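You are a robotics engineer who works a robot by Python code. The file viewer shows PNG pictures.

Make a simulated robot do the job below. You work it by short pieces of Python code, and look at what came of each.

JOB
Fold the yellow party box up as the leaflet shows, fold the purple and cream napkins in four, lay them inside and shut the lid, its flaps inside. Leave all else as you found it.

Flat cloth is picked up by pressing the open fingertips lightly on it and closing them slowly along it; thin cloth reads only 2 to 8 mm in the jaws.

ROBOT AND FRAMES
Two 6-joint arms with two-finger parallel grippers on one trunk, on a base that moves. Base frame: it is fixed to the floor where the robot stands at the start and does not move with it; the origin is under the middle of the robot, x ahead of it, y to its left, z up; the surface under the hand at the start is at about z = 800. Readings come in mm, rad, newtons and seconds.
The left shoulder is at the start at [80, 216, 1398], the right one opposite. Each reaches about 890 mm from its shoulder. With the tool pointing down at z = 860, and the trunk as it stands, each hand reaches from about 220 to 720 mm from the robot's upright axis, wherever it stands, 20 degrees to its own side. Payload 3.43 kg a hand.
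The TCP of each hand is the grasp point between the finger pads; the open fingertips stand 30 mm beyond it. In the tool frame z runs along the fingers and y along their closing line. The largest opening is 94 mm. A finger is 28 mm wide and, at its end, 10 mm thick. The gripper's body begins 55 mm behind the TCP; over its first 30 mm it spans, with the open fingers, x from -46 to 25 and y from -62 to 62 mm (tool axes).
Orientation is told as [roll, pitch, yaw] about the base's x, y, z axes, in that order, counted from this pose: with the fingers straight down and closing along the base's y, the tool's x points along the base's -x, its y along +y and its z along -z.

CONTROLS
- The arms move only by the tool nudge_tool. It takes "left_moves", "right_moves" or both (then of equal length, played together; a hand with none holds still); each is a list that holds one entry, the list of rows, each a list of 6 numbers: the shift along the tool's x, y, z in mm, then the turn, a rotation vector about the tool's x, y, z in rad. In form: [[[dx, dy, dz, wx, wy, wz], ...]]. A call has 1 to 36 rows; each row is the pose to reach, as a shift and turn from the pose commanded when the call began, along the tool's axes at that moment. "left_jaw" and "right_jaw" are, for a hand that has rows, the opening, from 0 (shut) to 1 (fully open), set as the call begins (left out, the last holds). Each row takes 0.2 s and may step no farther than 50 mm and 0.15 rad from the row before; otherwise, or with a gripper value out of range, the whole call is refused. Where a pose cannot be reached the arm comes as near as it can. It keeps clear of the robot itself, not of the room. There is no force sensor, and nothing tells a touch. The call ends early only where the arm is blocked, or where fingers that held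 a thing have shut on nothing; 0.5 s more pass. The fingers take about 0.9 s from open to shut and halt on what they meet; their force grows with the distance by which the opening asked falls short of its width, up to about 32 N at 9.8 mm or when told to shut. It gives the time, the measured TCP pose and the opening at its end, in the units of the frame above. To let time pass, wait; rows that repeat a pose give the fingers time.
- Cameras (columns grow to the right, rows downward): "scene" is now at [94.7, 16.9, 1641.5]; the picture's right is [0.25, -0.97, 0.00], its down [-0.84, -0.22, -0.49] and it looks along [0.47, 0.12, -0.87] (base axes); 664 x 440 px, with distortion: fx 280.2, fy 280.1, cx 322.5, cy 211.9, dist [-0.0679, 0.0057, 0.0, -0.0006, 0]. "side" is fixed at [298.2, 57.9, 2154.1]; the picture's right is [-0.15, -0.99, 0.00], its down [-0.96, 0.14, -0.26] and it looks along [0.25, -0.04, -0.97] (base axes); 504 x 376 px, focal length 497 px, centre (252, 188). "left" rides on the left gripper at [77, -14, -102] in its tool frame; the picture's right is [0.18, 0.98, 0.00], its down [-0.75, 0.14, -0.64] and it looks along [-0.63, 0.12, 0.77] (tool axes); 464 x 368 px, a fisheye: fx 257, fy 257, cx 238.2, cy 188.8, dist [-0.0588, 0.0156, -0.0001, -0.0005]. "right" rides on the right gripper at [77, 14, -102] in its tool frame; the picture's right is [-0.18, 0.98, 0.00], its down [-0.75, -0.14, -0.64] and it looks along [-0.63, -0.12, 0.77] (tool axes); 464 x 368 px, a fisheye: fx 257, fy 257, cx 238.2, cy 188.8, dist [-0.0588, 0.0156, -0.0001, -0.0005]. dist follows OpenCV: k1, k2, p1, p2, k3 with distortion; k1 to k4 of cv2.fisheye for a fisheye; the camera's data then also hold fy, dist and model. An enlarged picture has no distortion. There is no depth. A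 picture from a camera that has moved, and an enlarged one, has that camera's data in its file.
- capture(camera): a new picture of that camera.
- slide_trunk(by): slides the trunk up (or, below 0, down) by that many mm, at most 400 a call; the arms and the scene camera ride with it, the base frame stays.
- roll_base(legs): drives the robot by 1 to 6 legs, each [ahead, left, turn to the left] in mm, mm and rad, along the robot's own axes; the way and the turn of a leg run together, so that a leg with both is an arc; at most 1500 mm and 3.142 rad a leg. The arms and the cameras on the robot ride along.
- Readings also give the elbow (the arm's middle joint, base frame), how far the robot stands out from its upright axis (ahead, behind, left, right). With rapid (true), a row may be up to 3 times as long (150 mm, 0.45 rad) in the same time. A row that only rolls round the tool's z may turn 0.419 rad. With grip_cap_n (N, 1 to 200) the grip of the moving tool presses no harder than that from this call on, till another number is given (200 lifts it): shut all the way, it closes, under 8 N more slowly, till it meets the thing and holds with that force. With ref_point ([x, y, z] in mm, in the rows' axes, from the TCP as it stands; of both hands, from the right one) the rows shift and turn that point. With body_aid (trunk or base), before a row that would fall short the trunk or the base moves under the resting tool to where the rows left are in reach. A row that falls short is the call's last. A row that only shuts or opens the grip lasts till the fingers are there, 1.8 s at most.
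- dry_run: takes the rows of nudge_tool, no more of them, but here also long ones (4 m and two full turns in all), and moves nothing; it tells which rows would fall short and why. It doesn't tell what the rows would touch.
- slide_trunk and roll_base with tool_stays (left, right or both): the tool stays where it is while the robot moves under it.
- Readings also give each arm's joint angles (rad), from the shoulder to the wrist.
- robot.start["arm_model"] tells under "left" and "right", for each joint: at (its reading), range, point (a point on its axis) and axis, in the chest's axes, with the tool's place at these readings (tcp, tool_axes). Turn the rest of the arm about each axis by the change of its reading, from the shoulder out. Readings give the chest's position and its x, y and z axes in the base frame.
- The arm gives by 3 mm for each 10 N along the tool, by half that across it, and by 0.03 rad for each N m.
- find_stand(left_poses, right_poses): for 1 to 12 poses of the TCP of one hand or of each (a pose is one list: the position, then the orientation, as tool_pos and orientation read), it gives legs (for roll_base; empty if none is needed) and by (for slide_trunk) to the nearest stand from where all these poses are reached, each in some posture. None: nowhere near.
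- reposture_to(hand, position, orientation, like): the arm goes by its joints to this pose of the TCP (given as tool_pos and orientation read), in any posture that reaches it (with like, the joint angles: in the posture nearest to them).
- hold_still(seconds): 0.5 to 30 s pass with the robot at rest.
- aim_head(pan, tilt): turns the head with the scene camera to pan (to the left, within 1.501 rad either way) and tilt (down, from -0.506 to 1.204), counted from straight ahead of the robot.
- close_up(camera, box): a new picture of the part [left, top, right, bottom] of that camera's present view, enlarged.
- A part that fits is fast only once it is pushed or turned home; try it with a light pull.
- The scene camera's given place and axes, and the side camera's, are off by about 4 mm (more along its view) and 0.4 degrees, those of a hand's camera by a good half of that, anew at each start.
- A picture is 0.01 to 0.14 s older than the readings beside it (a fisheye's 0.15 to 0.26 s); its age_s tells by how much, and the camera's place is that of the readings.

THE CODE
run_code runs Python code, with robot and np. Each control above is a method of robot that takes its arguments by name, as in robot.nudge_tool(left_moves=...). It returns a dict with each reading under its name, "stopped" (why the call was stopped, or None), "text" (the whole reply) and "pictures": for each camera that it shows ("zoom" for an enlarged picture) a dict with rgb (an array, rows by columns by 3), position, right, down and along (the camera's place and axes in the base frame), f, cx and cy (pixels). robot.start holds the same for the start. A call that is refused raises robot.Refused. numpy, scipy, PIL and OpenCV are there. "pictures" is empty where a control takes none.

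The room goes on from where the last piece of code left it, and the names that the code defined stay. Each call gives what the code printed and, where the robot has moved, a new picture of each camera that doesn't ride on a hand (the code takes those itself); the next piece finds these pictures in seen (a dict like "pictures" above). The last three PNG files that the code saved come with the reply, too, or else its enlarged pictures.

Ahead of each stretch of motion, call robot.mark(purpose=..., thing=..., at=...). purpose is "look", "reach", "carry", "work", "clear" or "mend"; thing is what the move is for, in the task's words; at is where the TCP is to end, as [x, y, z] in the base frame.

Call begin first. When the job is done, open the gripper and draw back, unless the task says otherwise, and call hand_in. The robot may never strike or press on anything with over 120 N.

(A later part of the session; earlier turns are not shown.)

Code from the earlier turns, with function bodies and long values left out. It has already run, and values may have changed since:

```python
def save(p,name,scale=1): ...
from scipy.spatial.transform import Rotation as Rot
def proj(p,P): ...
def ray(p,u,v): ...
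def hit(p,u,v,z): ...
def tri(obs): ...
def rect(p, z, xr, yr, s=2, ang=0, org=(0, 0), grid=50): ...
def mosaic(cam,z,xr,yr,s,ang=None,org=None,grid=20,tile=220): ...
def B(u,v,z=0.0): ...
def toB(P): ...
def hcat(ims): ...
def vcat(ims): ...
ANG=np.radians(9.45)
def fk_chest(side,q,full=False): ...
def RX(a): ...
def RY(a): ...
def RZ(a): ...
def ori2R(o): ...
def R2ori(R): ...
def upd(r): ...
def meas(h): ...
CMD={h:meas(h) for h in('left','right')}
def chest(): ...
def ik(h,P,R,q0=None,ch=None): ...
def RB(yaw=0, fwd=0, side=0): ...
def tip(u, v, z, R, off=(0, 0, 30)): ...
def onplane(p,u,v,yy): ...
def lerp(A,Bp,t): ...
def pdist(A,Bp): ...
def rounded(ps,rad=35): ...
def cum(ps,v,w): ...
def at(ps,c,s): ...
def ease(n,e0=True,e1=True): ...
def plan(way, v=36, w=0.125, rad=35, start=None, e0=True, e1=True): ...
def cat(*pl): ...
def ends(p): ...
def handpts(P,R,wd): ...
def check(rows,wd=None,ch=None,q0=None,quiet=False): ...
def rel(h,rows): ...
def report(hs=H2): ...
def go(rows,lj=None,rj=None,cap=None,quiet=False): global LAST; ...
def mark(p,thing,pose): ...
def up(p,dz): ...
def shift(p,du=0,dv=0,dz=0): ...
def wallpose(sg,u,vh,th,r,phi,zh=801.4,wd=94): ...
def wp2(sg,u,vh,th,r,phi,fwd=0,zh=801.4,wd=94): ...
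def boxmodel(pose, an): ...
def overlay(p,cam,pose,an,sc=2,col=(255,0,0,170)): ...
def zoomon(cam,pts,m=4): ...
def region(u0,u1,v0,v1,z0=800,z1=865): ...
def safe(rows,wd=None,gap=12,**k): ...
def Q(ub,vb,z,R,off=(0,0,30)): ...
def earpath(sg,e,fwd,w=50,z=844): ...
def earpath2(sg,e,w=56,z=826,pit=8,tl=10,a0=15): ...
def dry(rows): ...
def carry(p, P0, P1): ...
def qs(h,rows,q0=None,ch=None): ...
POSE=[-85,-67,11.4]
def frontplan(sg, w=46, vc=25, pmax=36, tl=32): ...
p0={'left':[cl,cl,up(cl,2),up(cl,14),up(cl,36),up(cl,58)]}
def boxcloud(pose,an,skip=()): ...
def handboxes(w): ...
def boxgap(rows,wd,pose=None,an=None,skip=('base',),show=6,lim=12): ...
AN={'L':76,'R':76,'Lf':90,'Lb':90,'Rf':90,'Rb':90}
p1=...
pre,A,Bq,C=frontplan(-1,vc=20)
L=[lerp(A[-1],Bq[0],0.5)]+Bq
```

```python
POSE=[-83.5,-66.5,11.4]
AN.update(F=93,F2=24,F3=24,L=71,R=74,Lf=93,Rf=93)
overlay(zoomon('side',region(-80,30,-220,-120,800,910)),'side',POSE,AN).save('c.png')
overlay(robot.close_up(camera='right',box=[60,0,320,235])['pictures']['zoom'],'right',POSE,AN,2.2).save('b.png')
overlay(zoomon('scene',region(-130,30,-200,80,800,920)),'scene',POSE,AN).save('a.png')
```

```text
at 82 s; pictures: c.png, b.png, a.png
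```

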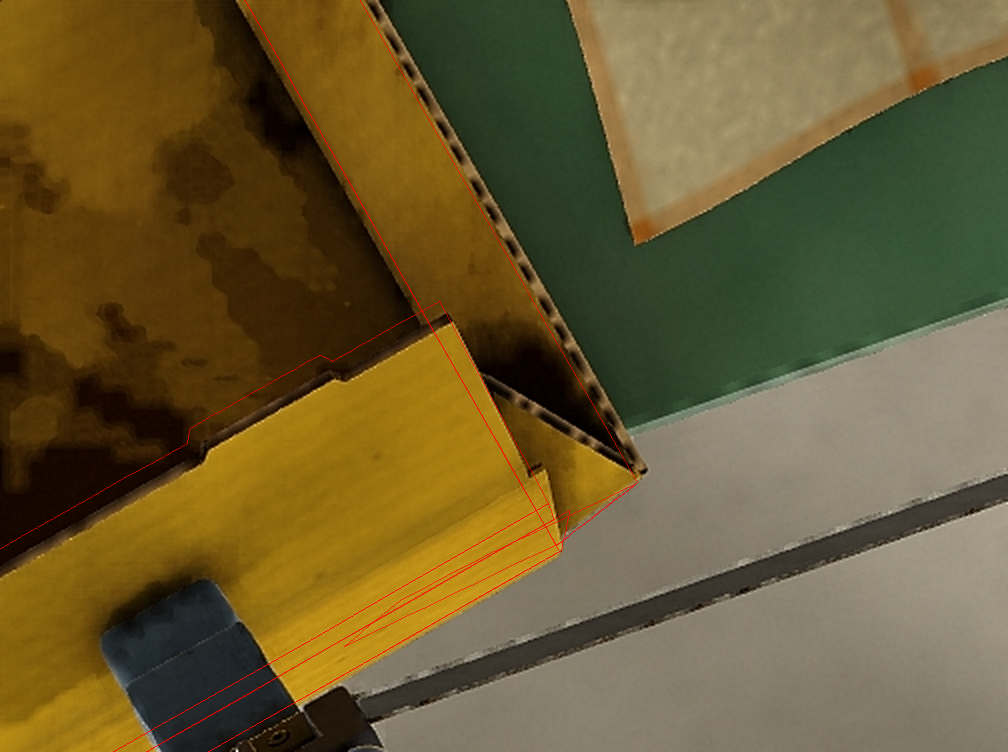

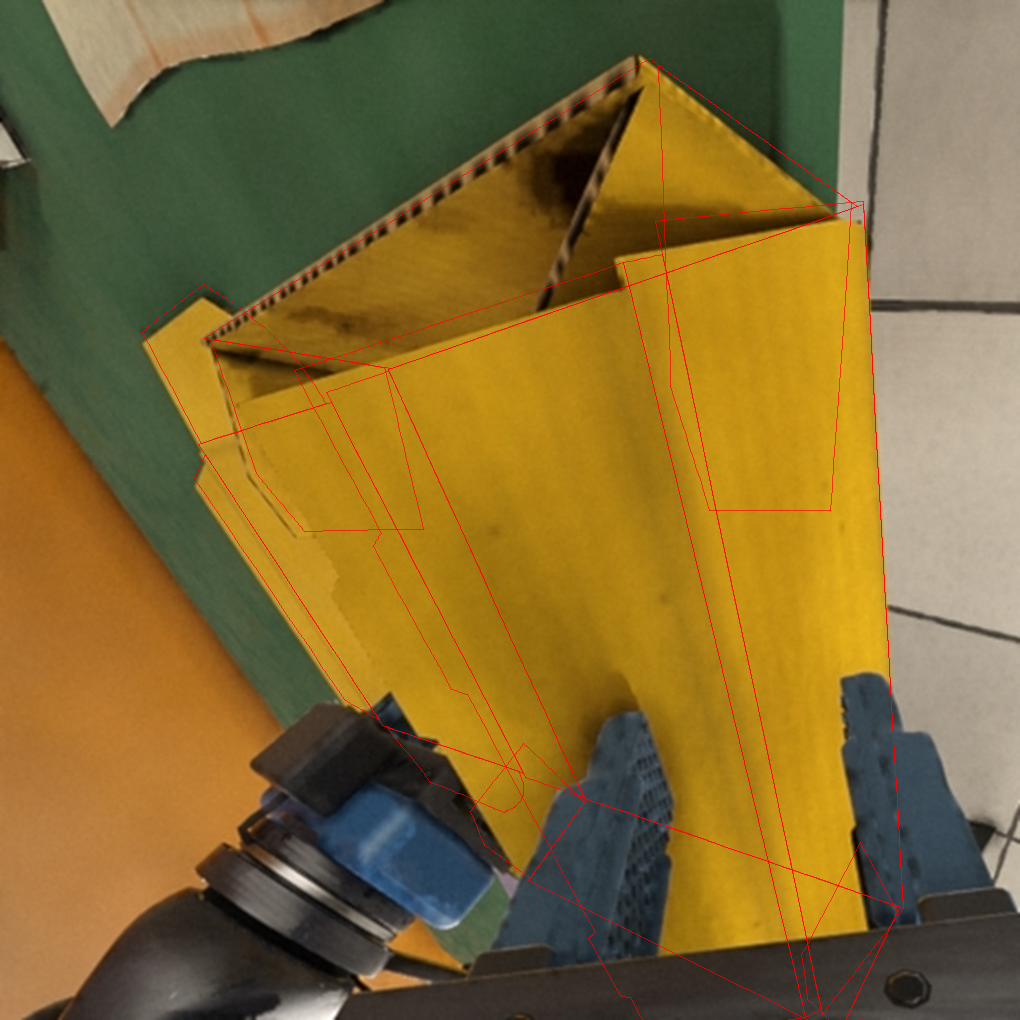

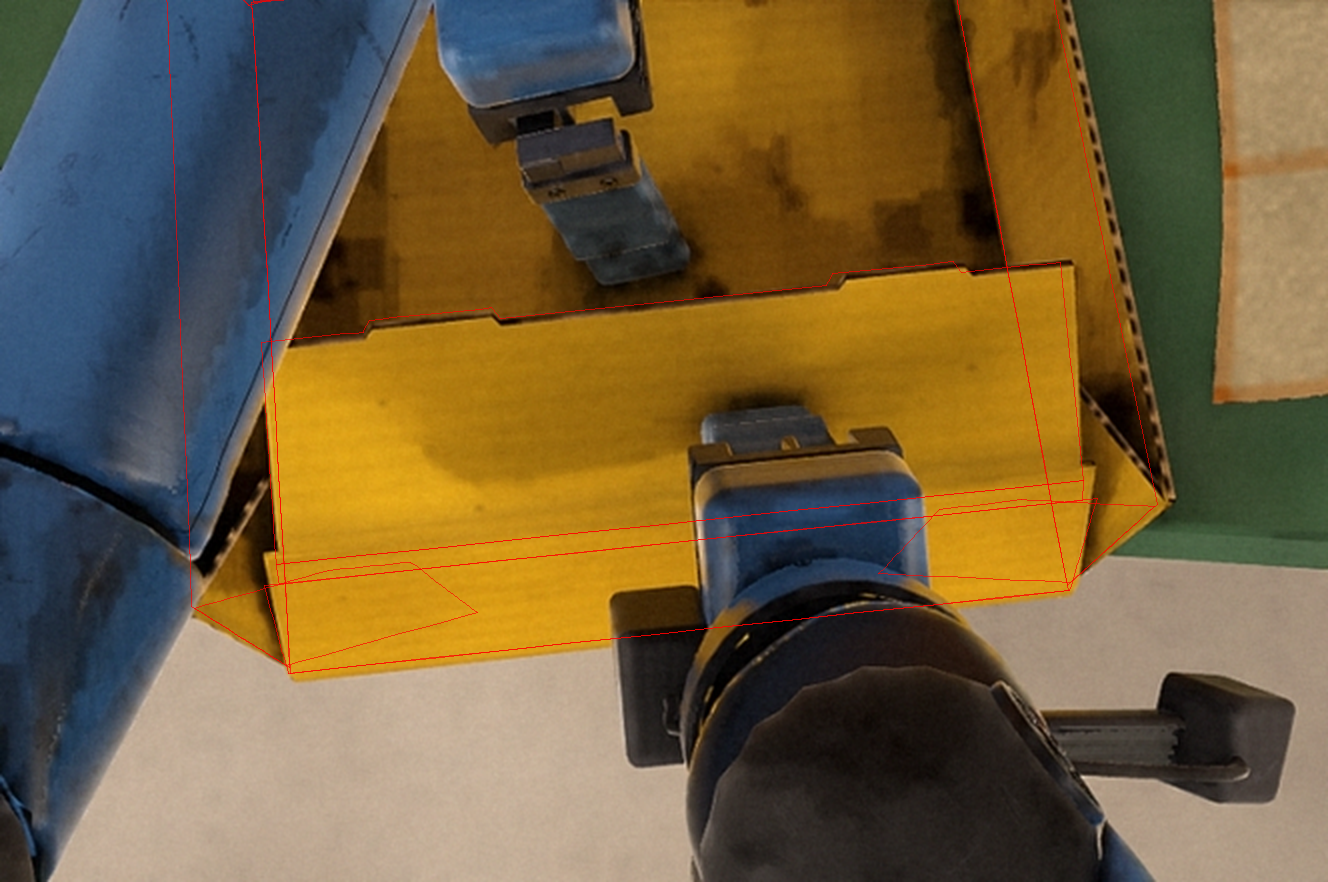

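```python
w=46;oc=(0,-(w/2+10),30);pc=(0,-w/2,30);R36=RB(90,36,0)
def onF(g,D,pt,R):
    t=np.radians(g);return Q(-2.2+D*np.cos(t)-1.2*np.sin(t),-20,865.4+D*np.sin(t)+1.2*np.cos(t),R,pt)
L=[Q(27.5,-20,900,R36,oc),Q(27.5,-20,909,R36,oc),onF(58,59,oc,R36),onF(53,57,oc,R36),onF(47,54.5,oc,R36),onF(41,52,oc,R36),onF(34,41.5,pc,R36),onF(28,41,pc,RB(90,34,0)),onF(22,41,pc,RB(90,32,0))]
safe({'right':L})
mark('work','yellow party box, inner front wall',L[-1])
go({'right':L});report(['left'])
AN.update(F=88,F2=36,F3=36,L=74,R=74,Lf=90,Rf=90)
overlay(zoomon('side',region(-130,30,-220,80,800,910)),'side',POSE,AN).save('c.png')
overlay(robot.close_up(camera='right',box=[60,0,320,235])['pictures']['zoom'],'right',POSE,AN,2.2).save('b.png')
```

```text
rows 9 hand gap 56@8 arm gap 51@8 {'right': ('err 0.0 margin 0.51 dq 0.03 zmin 852', [-0.86, -0.15, 0.0, 1.95, -0.26, -1.3, -1.07])}
t 84.7
  right TCP(box) [-79.  -84.4 899.4] off cmd [0.6 1.7 4.3] rot [ 0.008 -0.02  -0.001] w 46.7
  left TCP(box) [ 76.1 -28.9 835.3] off cmd [2.4 0.4 5.4] rot [ 0.006  0.    -0.002] w 93.3
at 85 s; pictures: scene, side, c.png, b.png
```

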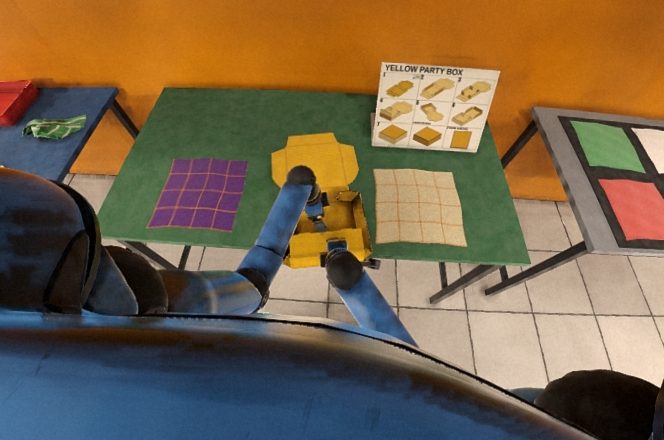

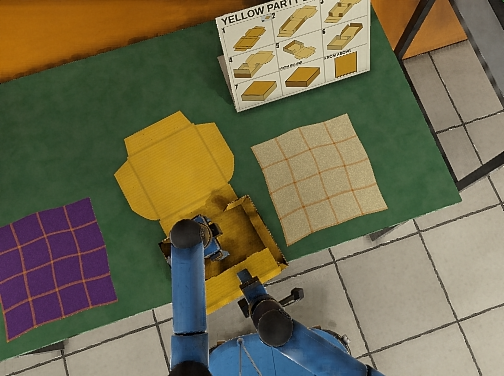

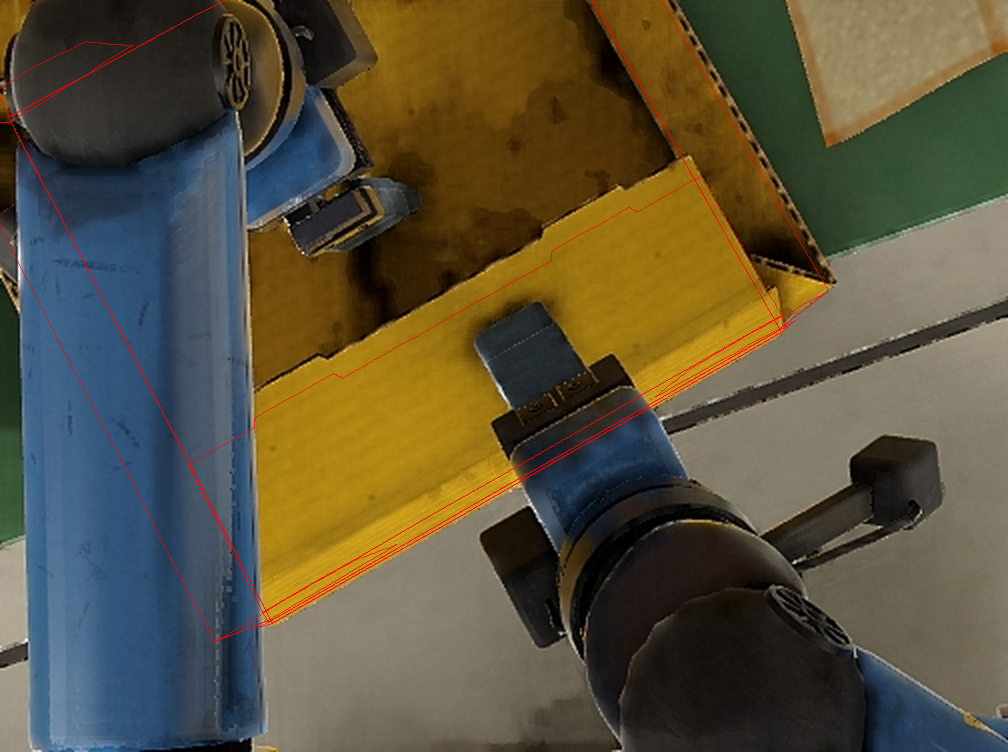

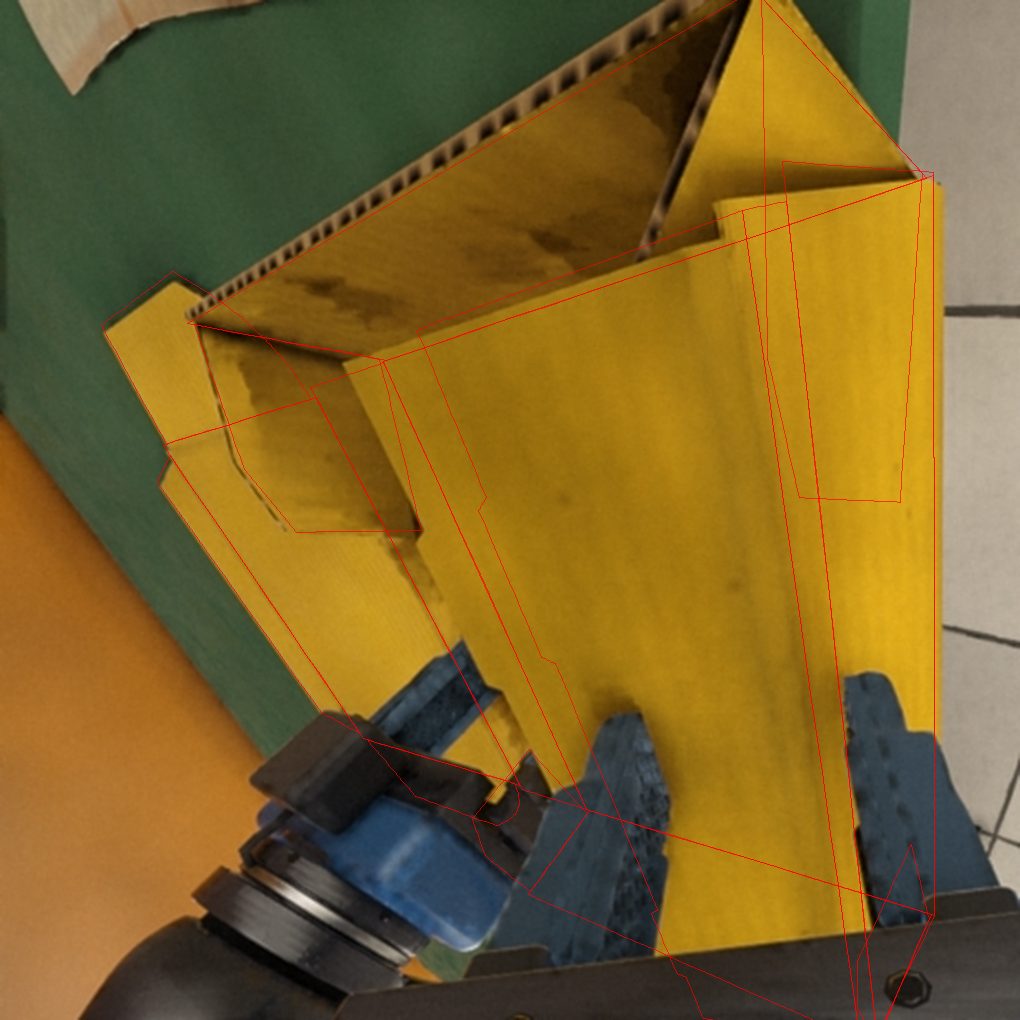

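```python
L=[Q(ub,-20,z,RB(90,p,0),pc) for ub,z,p in((32,882,31),(29,881,30),(27.5,879,28),(28,876,26),(29,872.5,24))]
go({'right':L});report(['left'])
AN.update(F=88,F2=39,F3=39)
overlay(zoomon('side',region(-130,30,-220,80,800,910)),'side',POSE,AN).save('c.png')
overlay(robot.capture(camera='right')['pictures']['right'],'right',POSE,AN,2.2).save('b.png')
overlay(zoomon('scene',region(-130,30,-200,80,800,920)),'scene',POSE,AN).save('a.png')
```

```text
t 86.0
  right TCP(box) [-82.5 -84.9 896.2] off cmd [1.1 2.1 5.6] rot [ 0.008 -0.02  -0.001] w 46.9
  left TCP(box) [ 76.1 -28.9 835.3] off cmd [2.4 0.4 5.4] rot [ 0.004 -0.001 -0.003] w 93.3
at 86 s; pictures: scene, side, c.png, b.png, a.png
```

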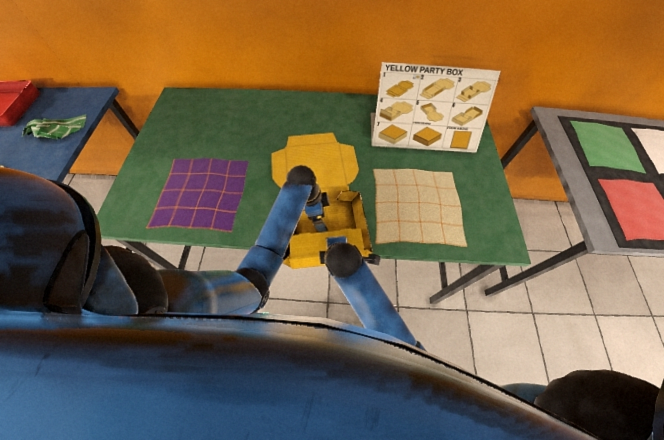

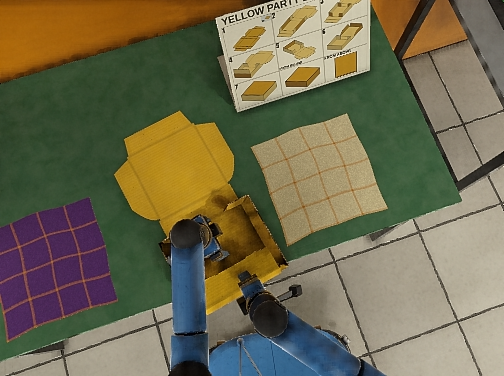

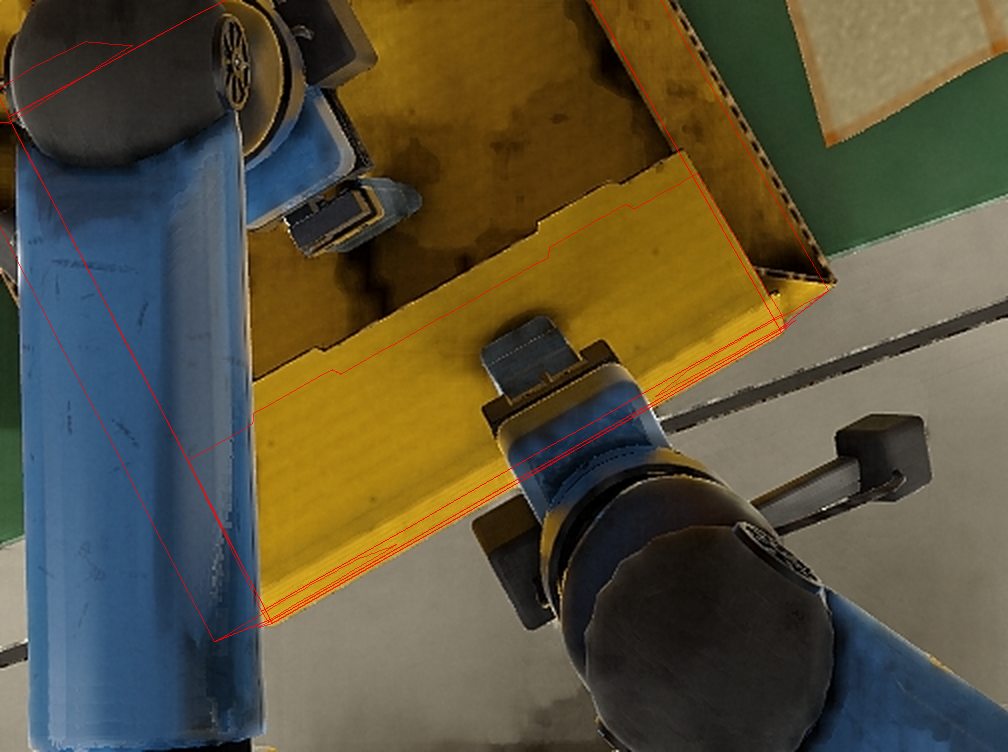

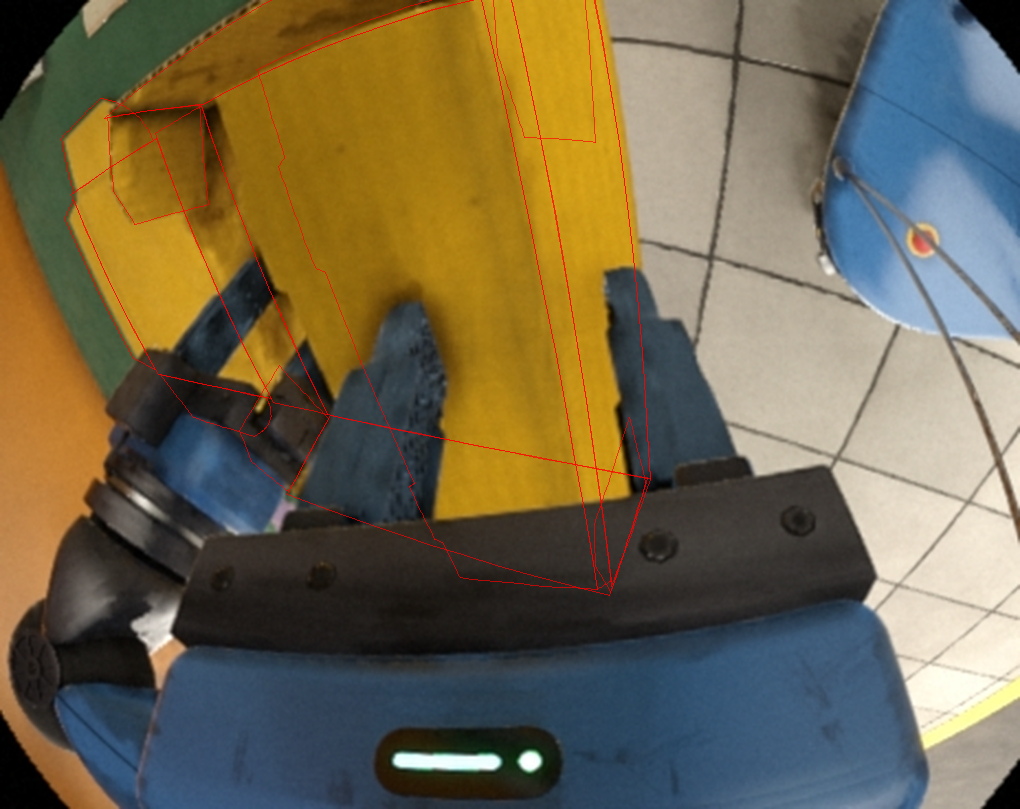

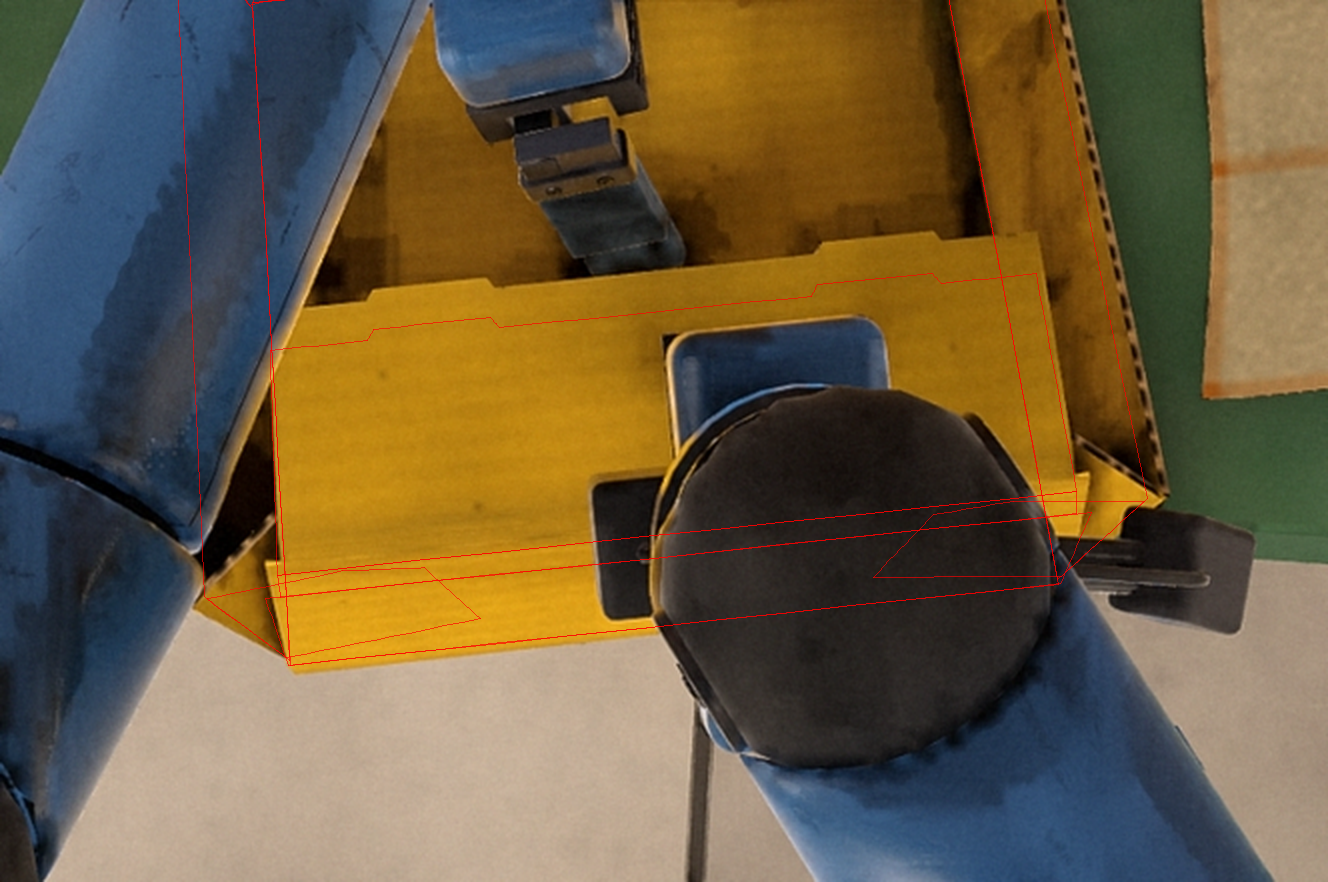

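```python
L=[Q(ub,-20,z,RB(90,p,0),pc) for ub,z,p in((28,880,26),(26,889,29),(23,898,32),(20,906,35),(18,912,37))]
mark('mend','yellow party box, inner front wall',L[-1])
go({'right':L});report(['left'])
AN.update(F=90,F2=19,F3=19)
overlay(zoomon('side',region(-130,30,-220,80,800,930)),'side',POSE,AN).save('c.png')
overlay(robot.capture(camera='right')['pictures']['right'],'right',POSE,AN,2.2).save('b.png')
```

```text
t 87.4
  right TCP(box) [-98.2 -89.  922.7] off cmd [-0.6  0.7  0.6] rot [ 0.    -0.     0.004] w 46.2
  left TCP(box) [ 76.1 -28.9 835.3] off cmd [2.4 0.4 5.4] rot [ 0.006  0.    -0.003] w 93.3
at 87 s; pictures: scene, side, c.png, b.png
```

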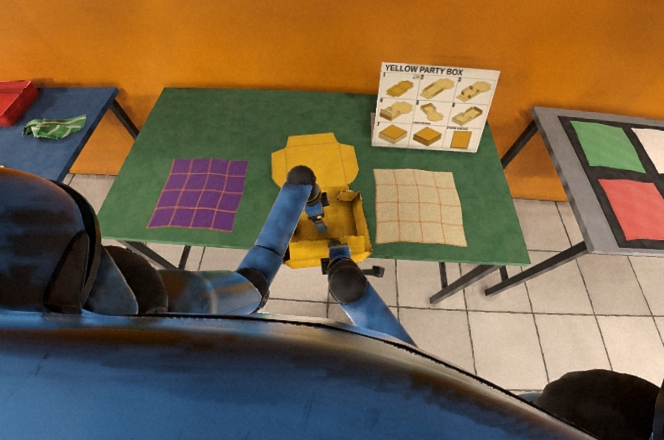

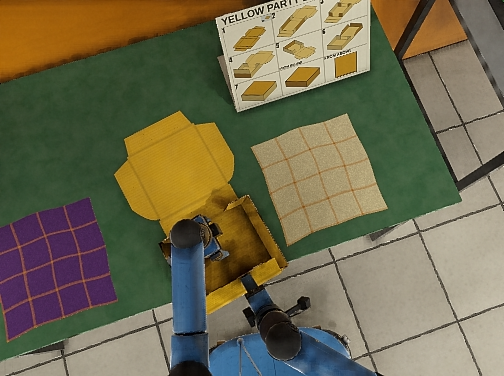

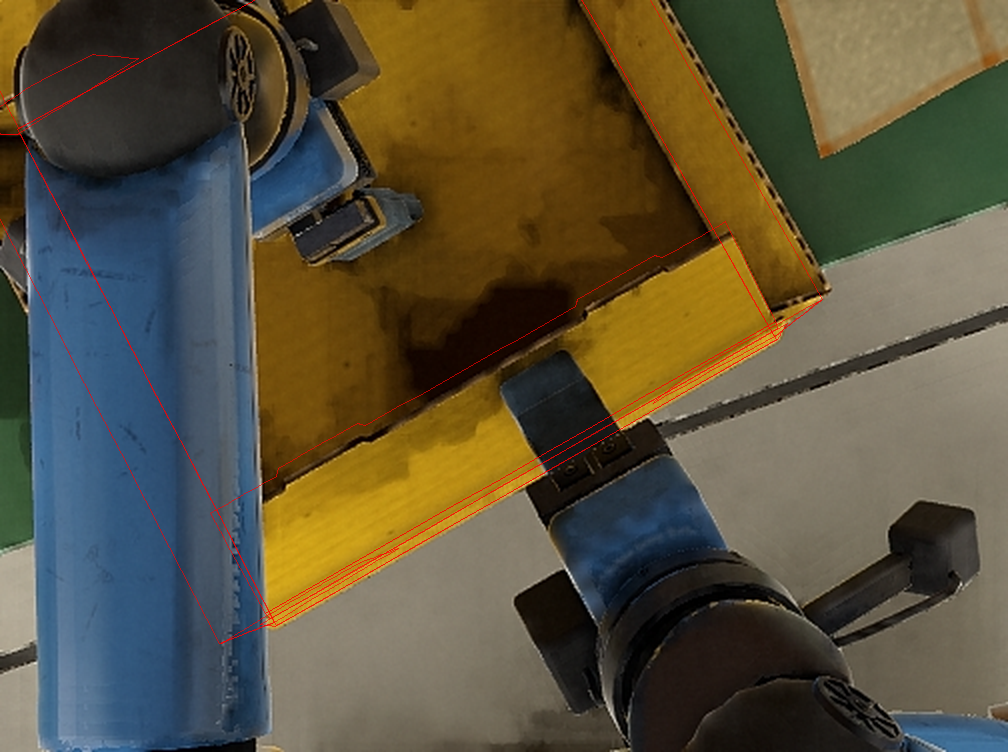

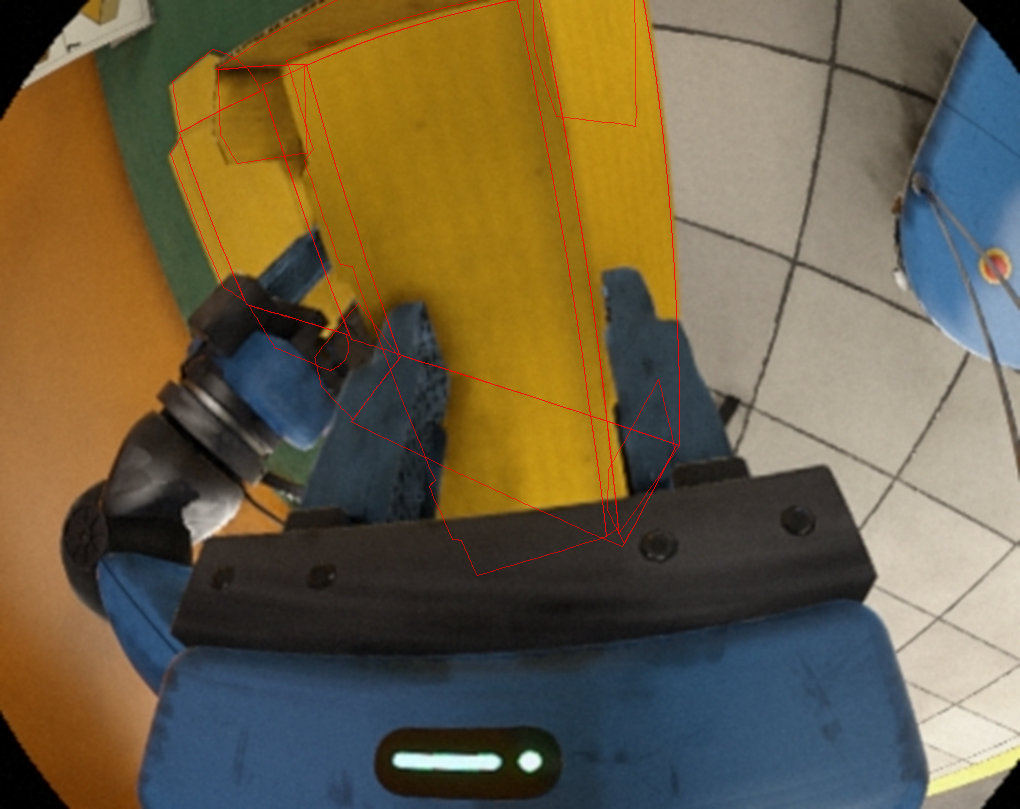

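```python
w=56;oc=(0,-(w/2+10),30);pc=(0,-w/2,30)
def onF(g,D,pt,R,h=1.1):
    t=np.radians(g);return Q(h+D*np.cos(t)-1.2*np.sin(t),-20,865.4+D*np.sin(t)+1.2*np.cos(t),R,pt)
L=[onF(g,D,pt,RB(90,p,0)) for g,D,pt,p in((63,59,oc,37),(59,59,oc,37),(53,59.5,oc,36),(45,60,oc,33),(37,60.5,oc,30),(29,61,oc,26),(20,52,pc,22),(12,52,pc,17),(5,52,pc,12))]
safe({'right':L},{'right':56,'left':94},gap=8)
mark('work','yellow party box, inner front wall',L[-1])
go({'right':L},rj=w);report(['left'])
AN.update(F=90,F2=44,F3=44)
overlay(zoomon('side',region(-130,30,-220,80,800,930)),'side',POSE,AN).save('c.png')
overlay(robot.capture(camera='right')['pictures']['right'],'right',POSE,AN,2.2).save('b.png')
overlay(zoomon('scene',region(-130,30,-200,80,800,920)),'scene',POSE,AN).save('a.png')
```

```text
rows 9 hand gap 38@8 arm gap 32@8 {'right': ('err 0.0 margin 0.34 dq 0.08 zmin 857', [-0.75, 0.07, 0.0, 1.8, -0.08, -1.67, -1.2])}
t 89.6
  right TCP(box) [-60.8 -81.7 901.8] off cmd [-0.1  0.6  7.1] rot [ 0.012 -0.022  0.002] w 56.4
  left TCP(box) [ 76.  -28.8 835.4] off cmd [2.4 0.4 5.5] rot [ 0.004 -0.001 -0.003] w 93.3
at 90 s; pictures: scene, side, c.png, b.png, a.png
```

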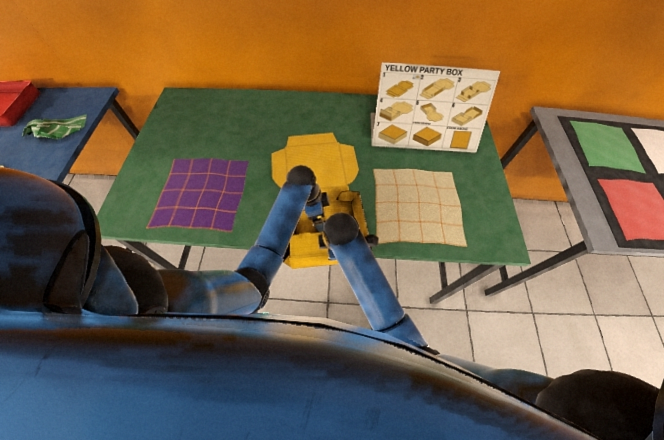

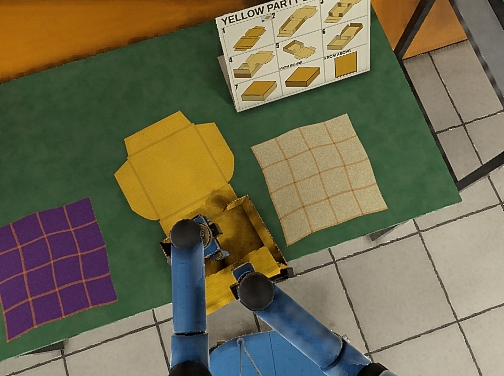

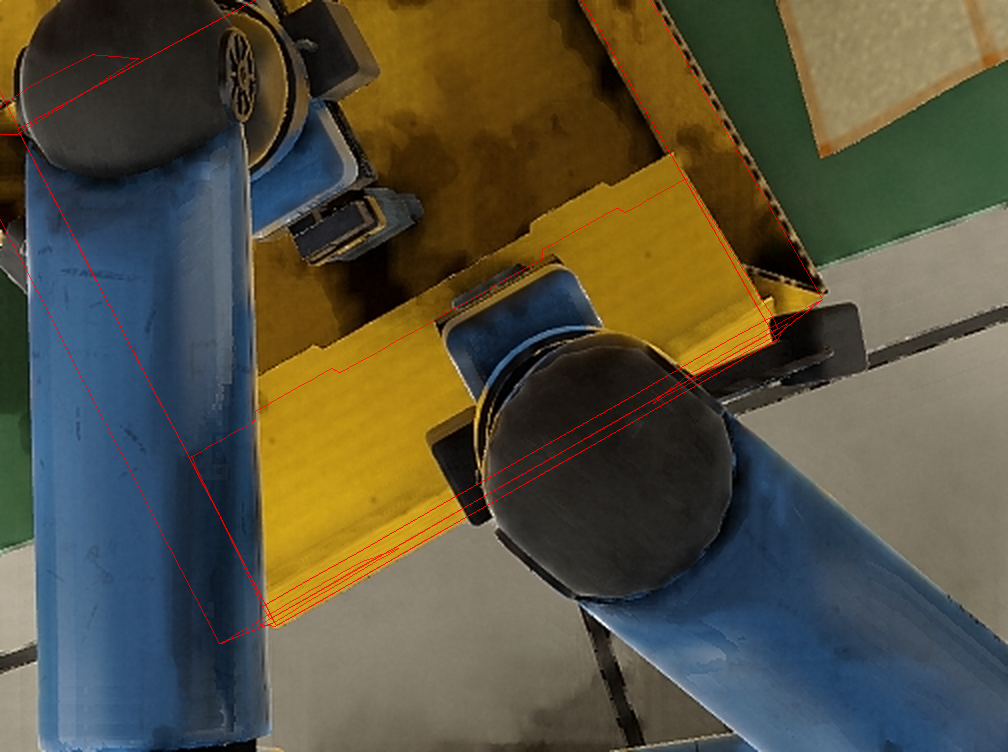

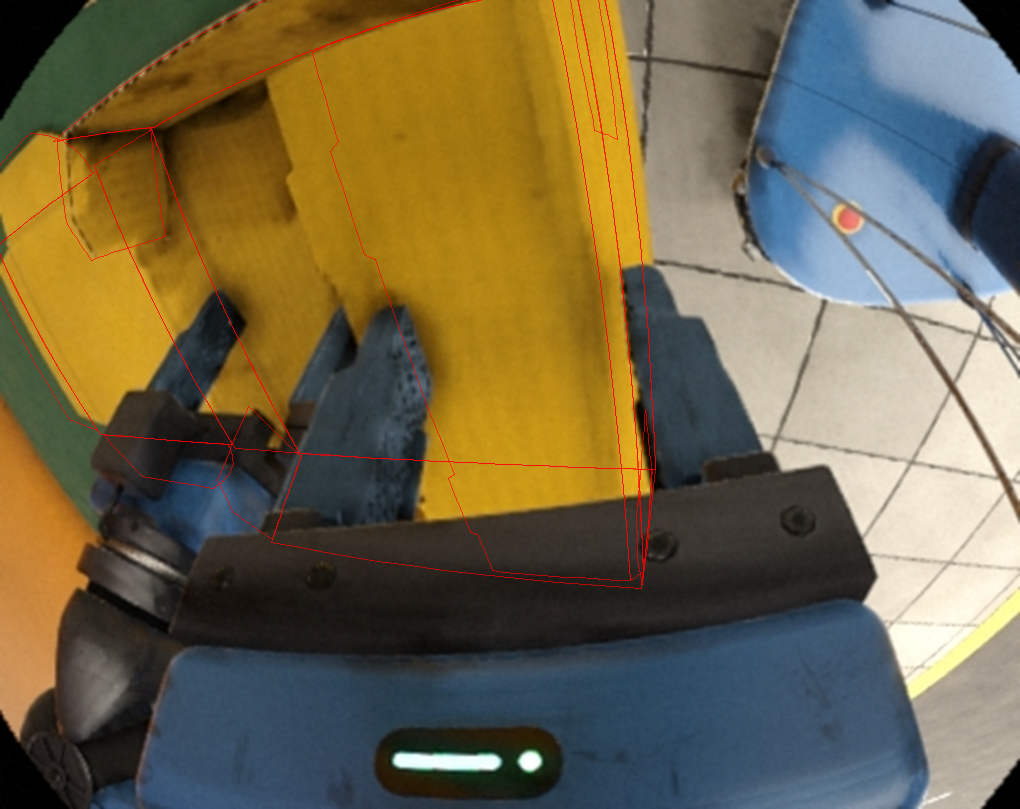

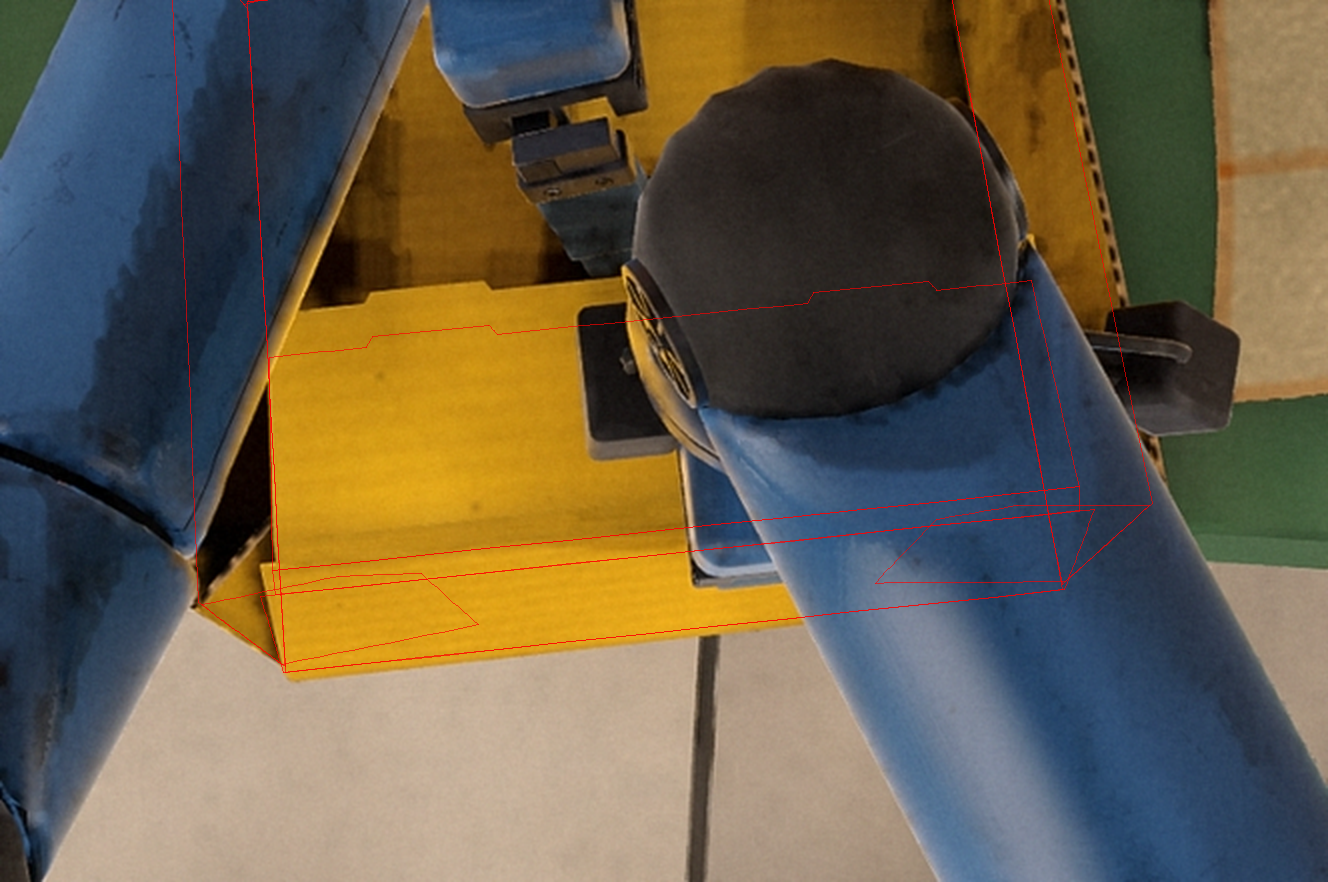

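```python
AN.update(F=98,F2=35,F3=35,Lf=132,Rf=132,L=72,R=72)
z=robot.close_up(camera='left',box=[0,120,110,330])['pictures']['zoom']
g=z.copy();g['rgb']=(255*(z['rgb']/255.)**0.5).astype(np.uint8)
overlay(g,'left',POSE,AN,2.2).save('a.png')
overlay(zoomon('side',region(-80,30,-220,-120,800,910)),'side',POSE,AN).save('c.png')
overlay(zoomon('scene',region(-120,-20,-10,80,800,900)),'scene',POSE,AN).save('b.png')
```

```text
at 90 s; pictures: a.png, c.png, b.png
```

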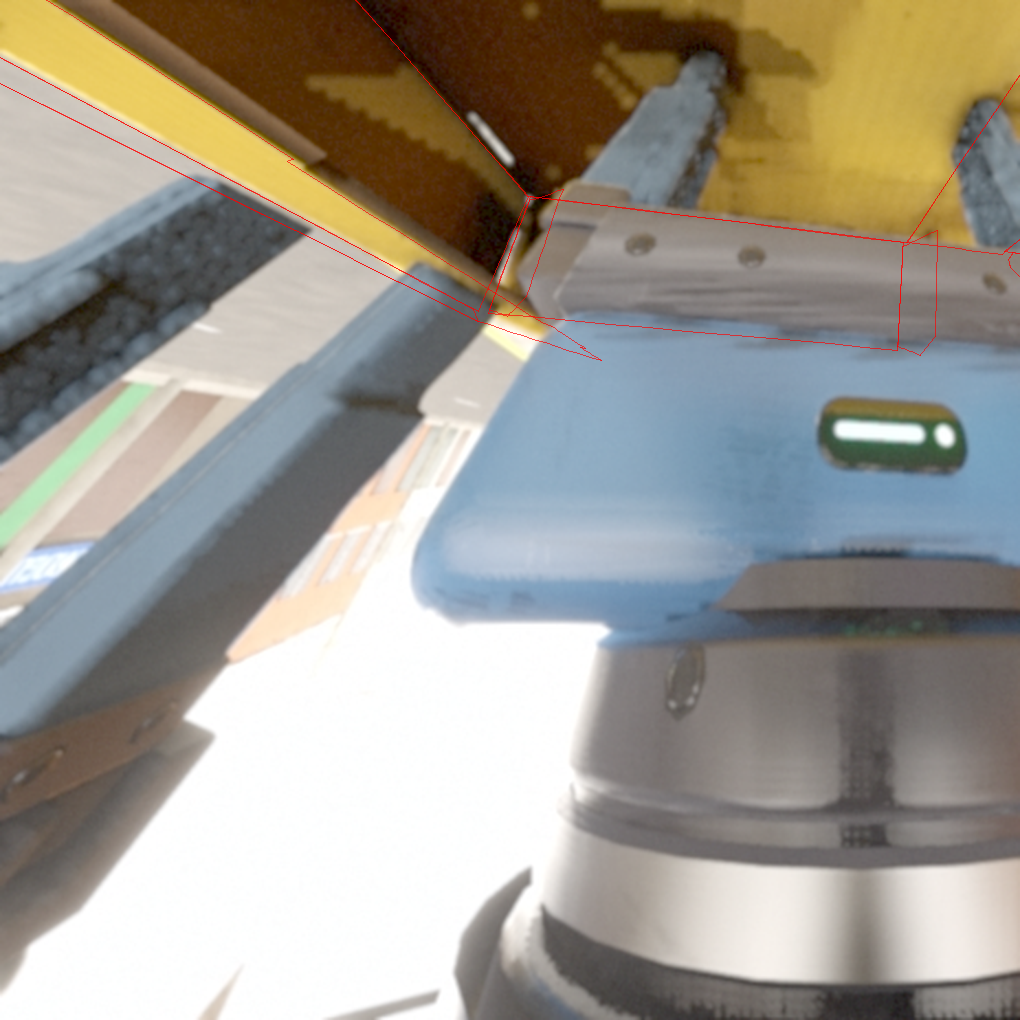

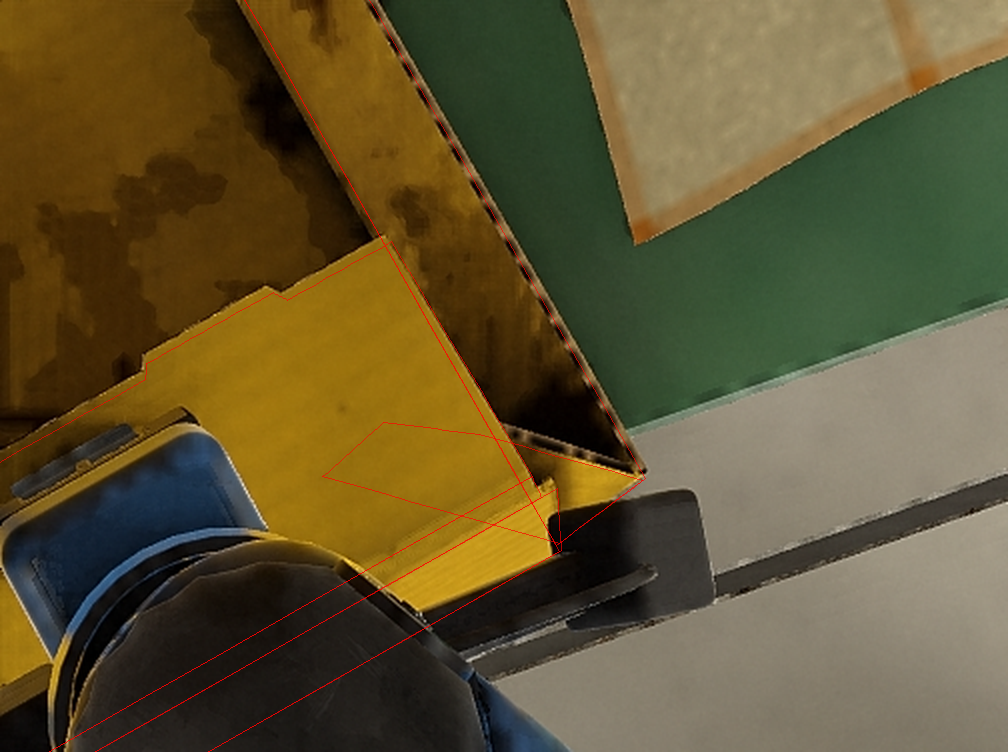

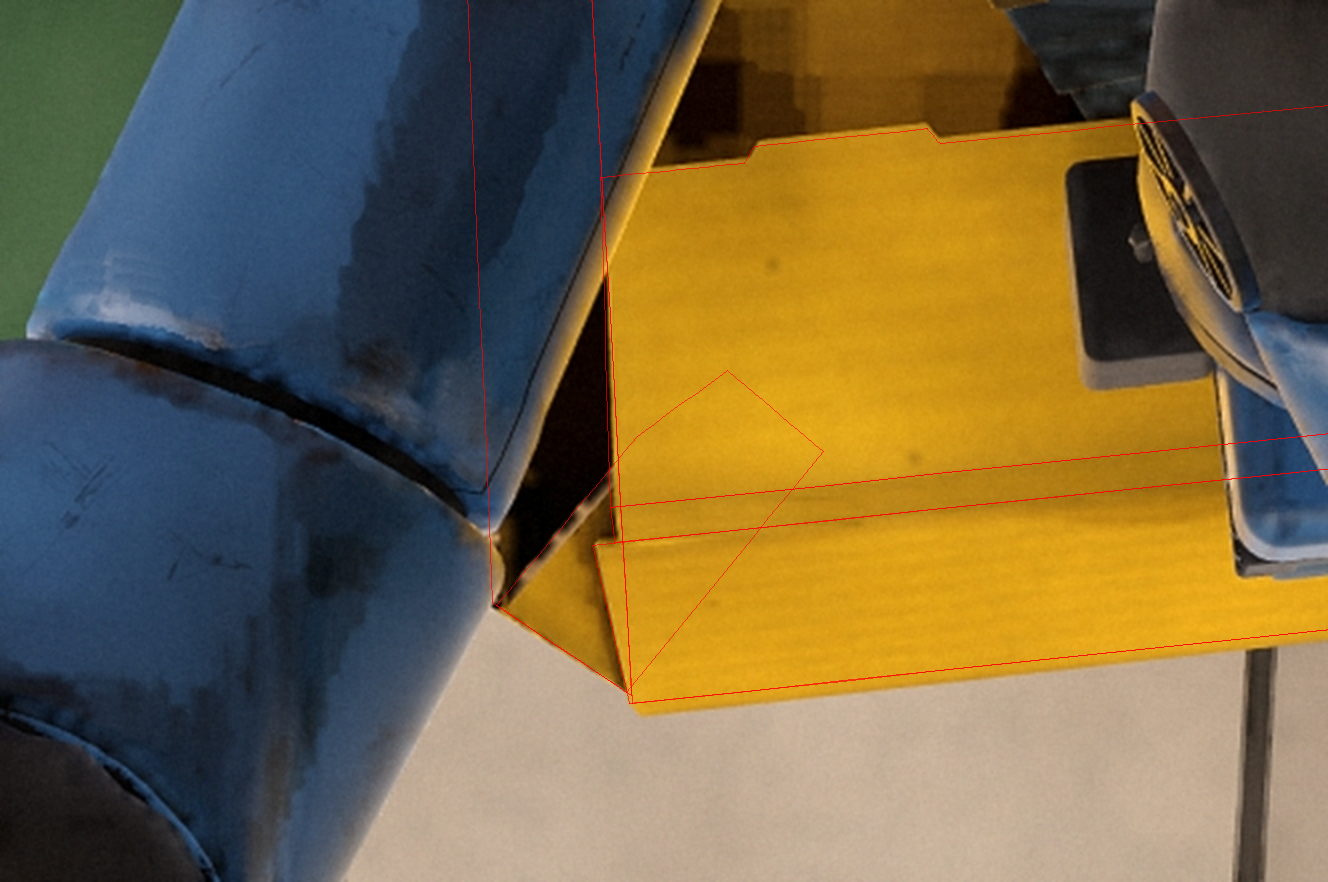

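```python
r=robot.hold_still(seconds=2);upd(r);report()
def force(h):
    m=meas(h);c=CMD[h];d=c[1].T@(m[0]-c[0]);F=c[1]@(d/np.array([.15,.15,.3]));T=Rot.from_matrix(m[1]@c[1].T).as_rotvec()/0.03
    Rb=RZ(np.degrees(ANG)+POSE[2]).T;print(' ',h,'force on tool (box axes)',(Rb@F).round(0),'torque',(Rb@T).round(2))
force('right');force('left')
overlay(zoomon('side',region(-80,30,-220,-120,800,910)),'side',POSE,AN).save('c.png')
z=robot.close_up(camera='right',box=[60,0,320,235])['pictures']['zoom']
overlay(z,'right',POSE,AN,2.2).save('b.png')
```

```text
left TCP(box) [ 76.  -28.8 835.3] off cmd [2.4 0.4 5.4] rot [ 0.004 -0.001 -0.003] w 93.3
  right TCP(box) [-60.6 -81.7 900.3] off cmd [0.1 0.6 5.6] rot [ 0.011 -0.02   0.002] w 56.4
  right force on tool (box axes) [ 5.  4. 20.] torque [ 0.1  -0.75  0.08]
  left force on tool (box axes) [16. -5. 19.] torque [ 0.11 -0.06 -0.09]
at 92 s; pictures: scene, side, c.png, b.png
```

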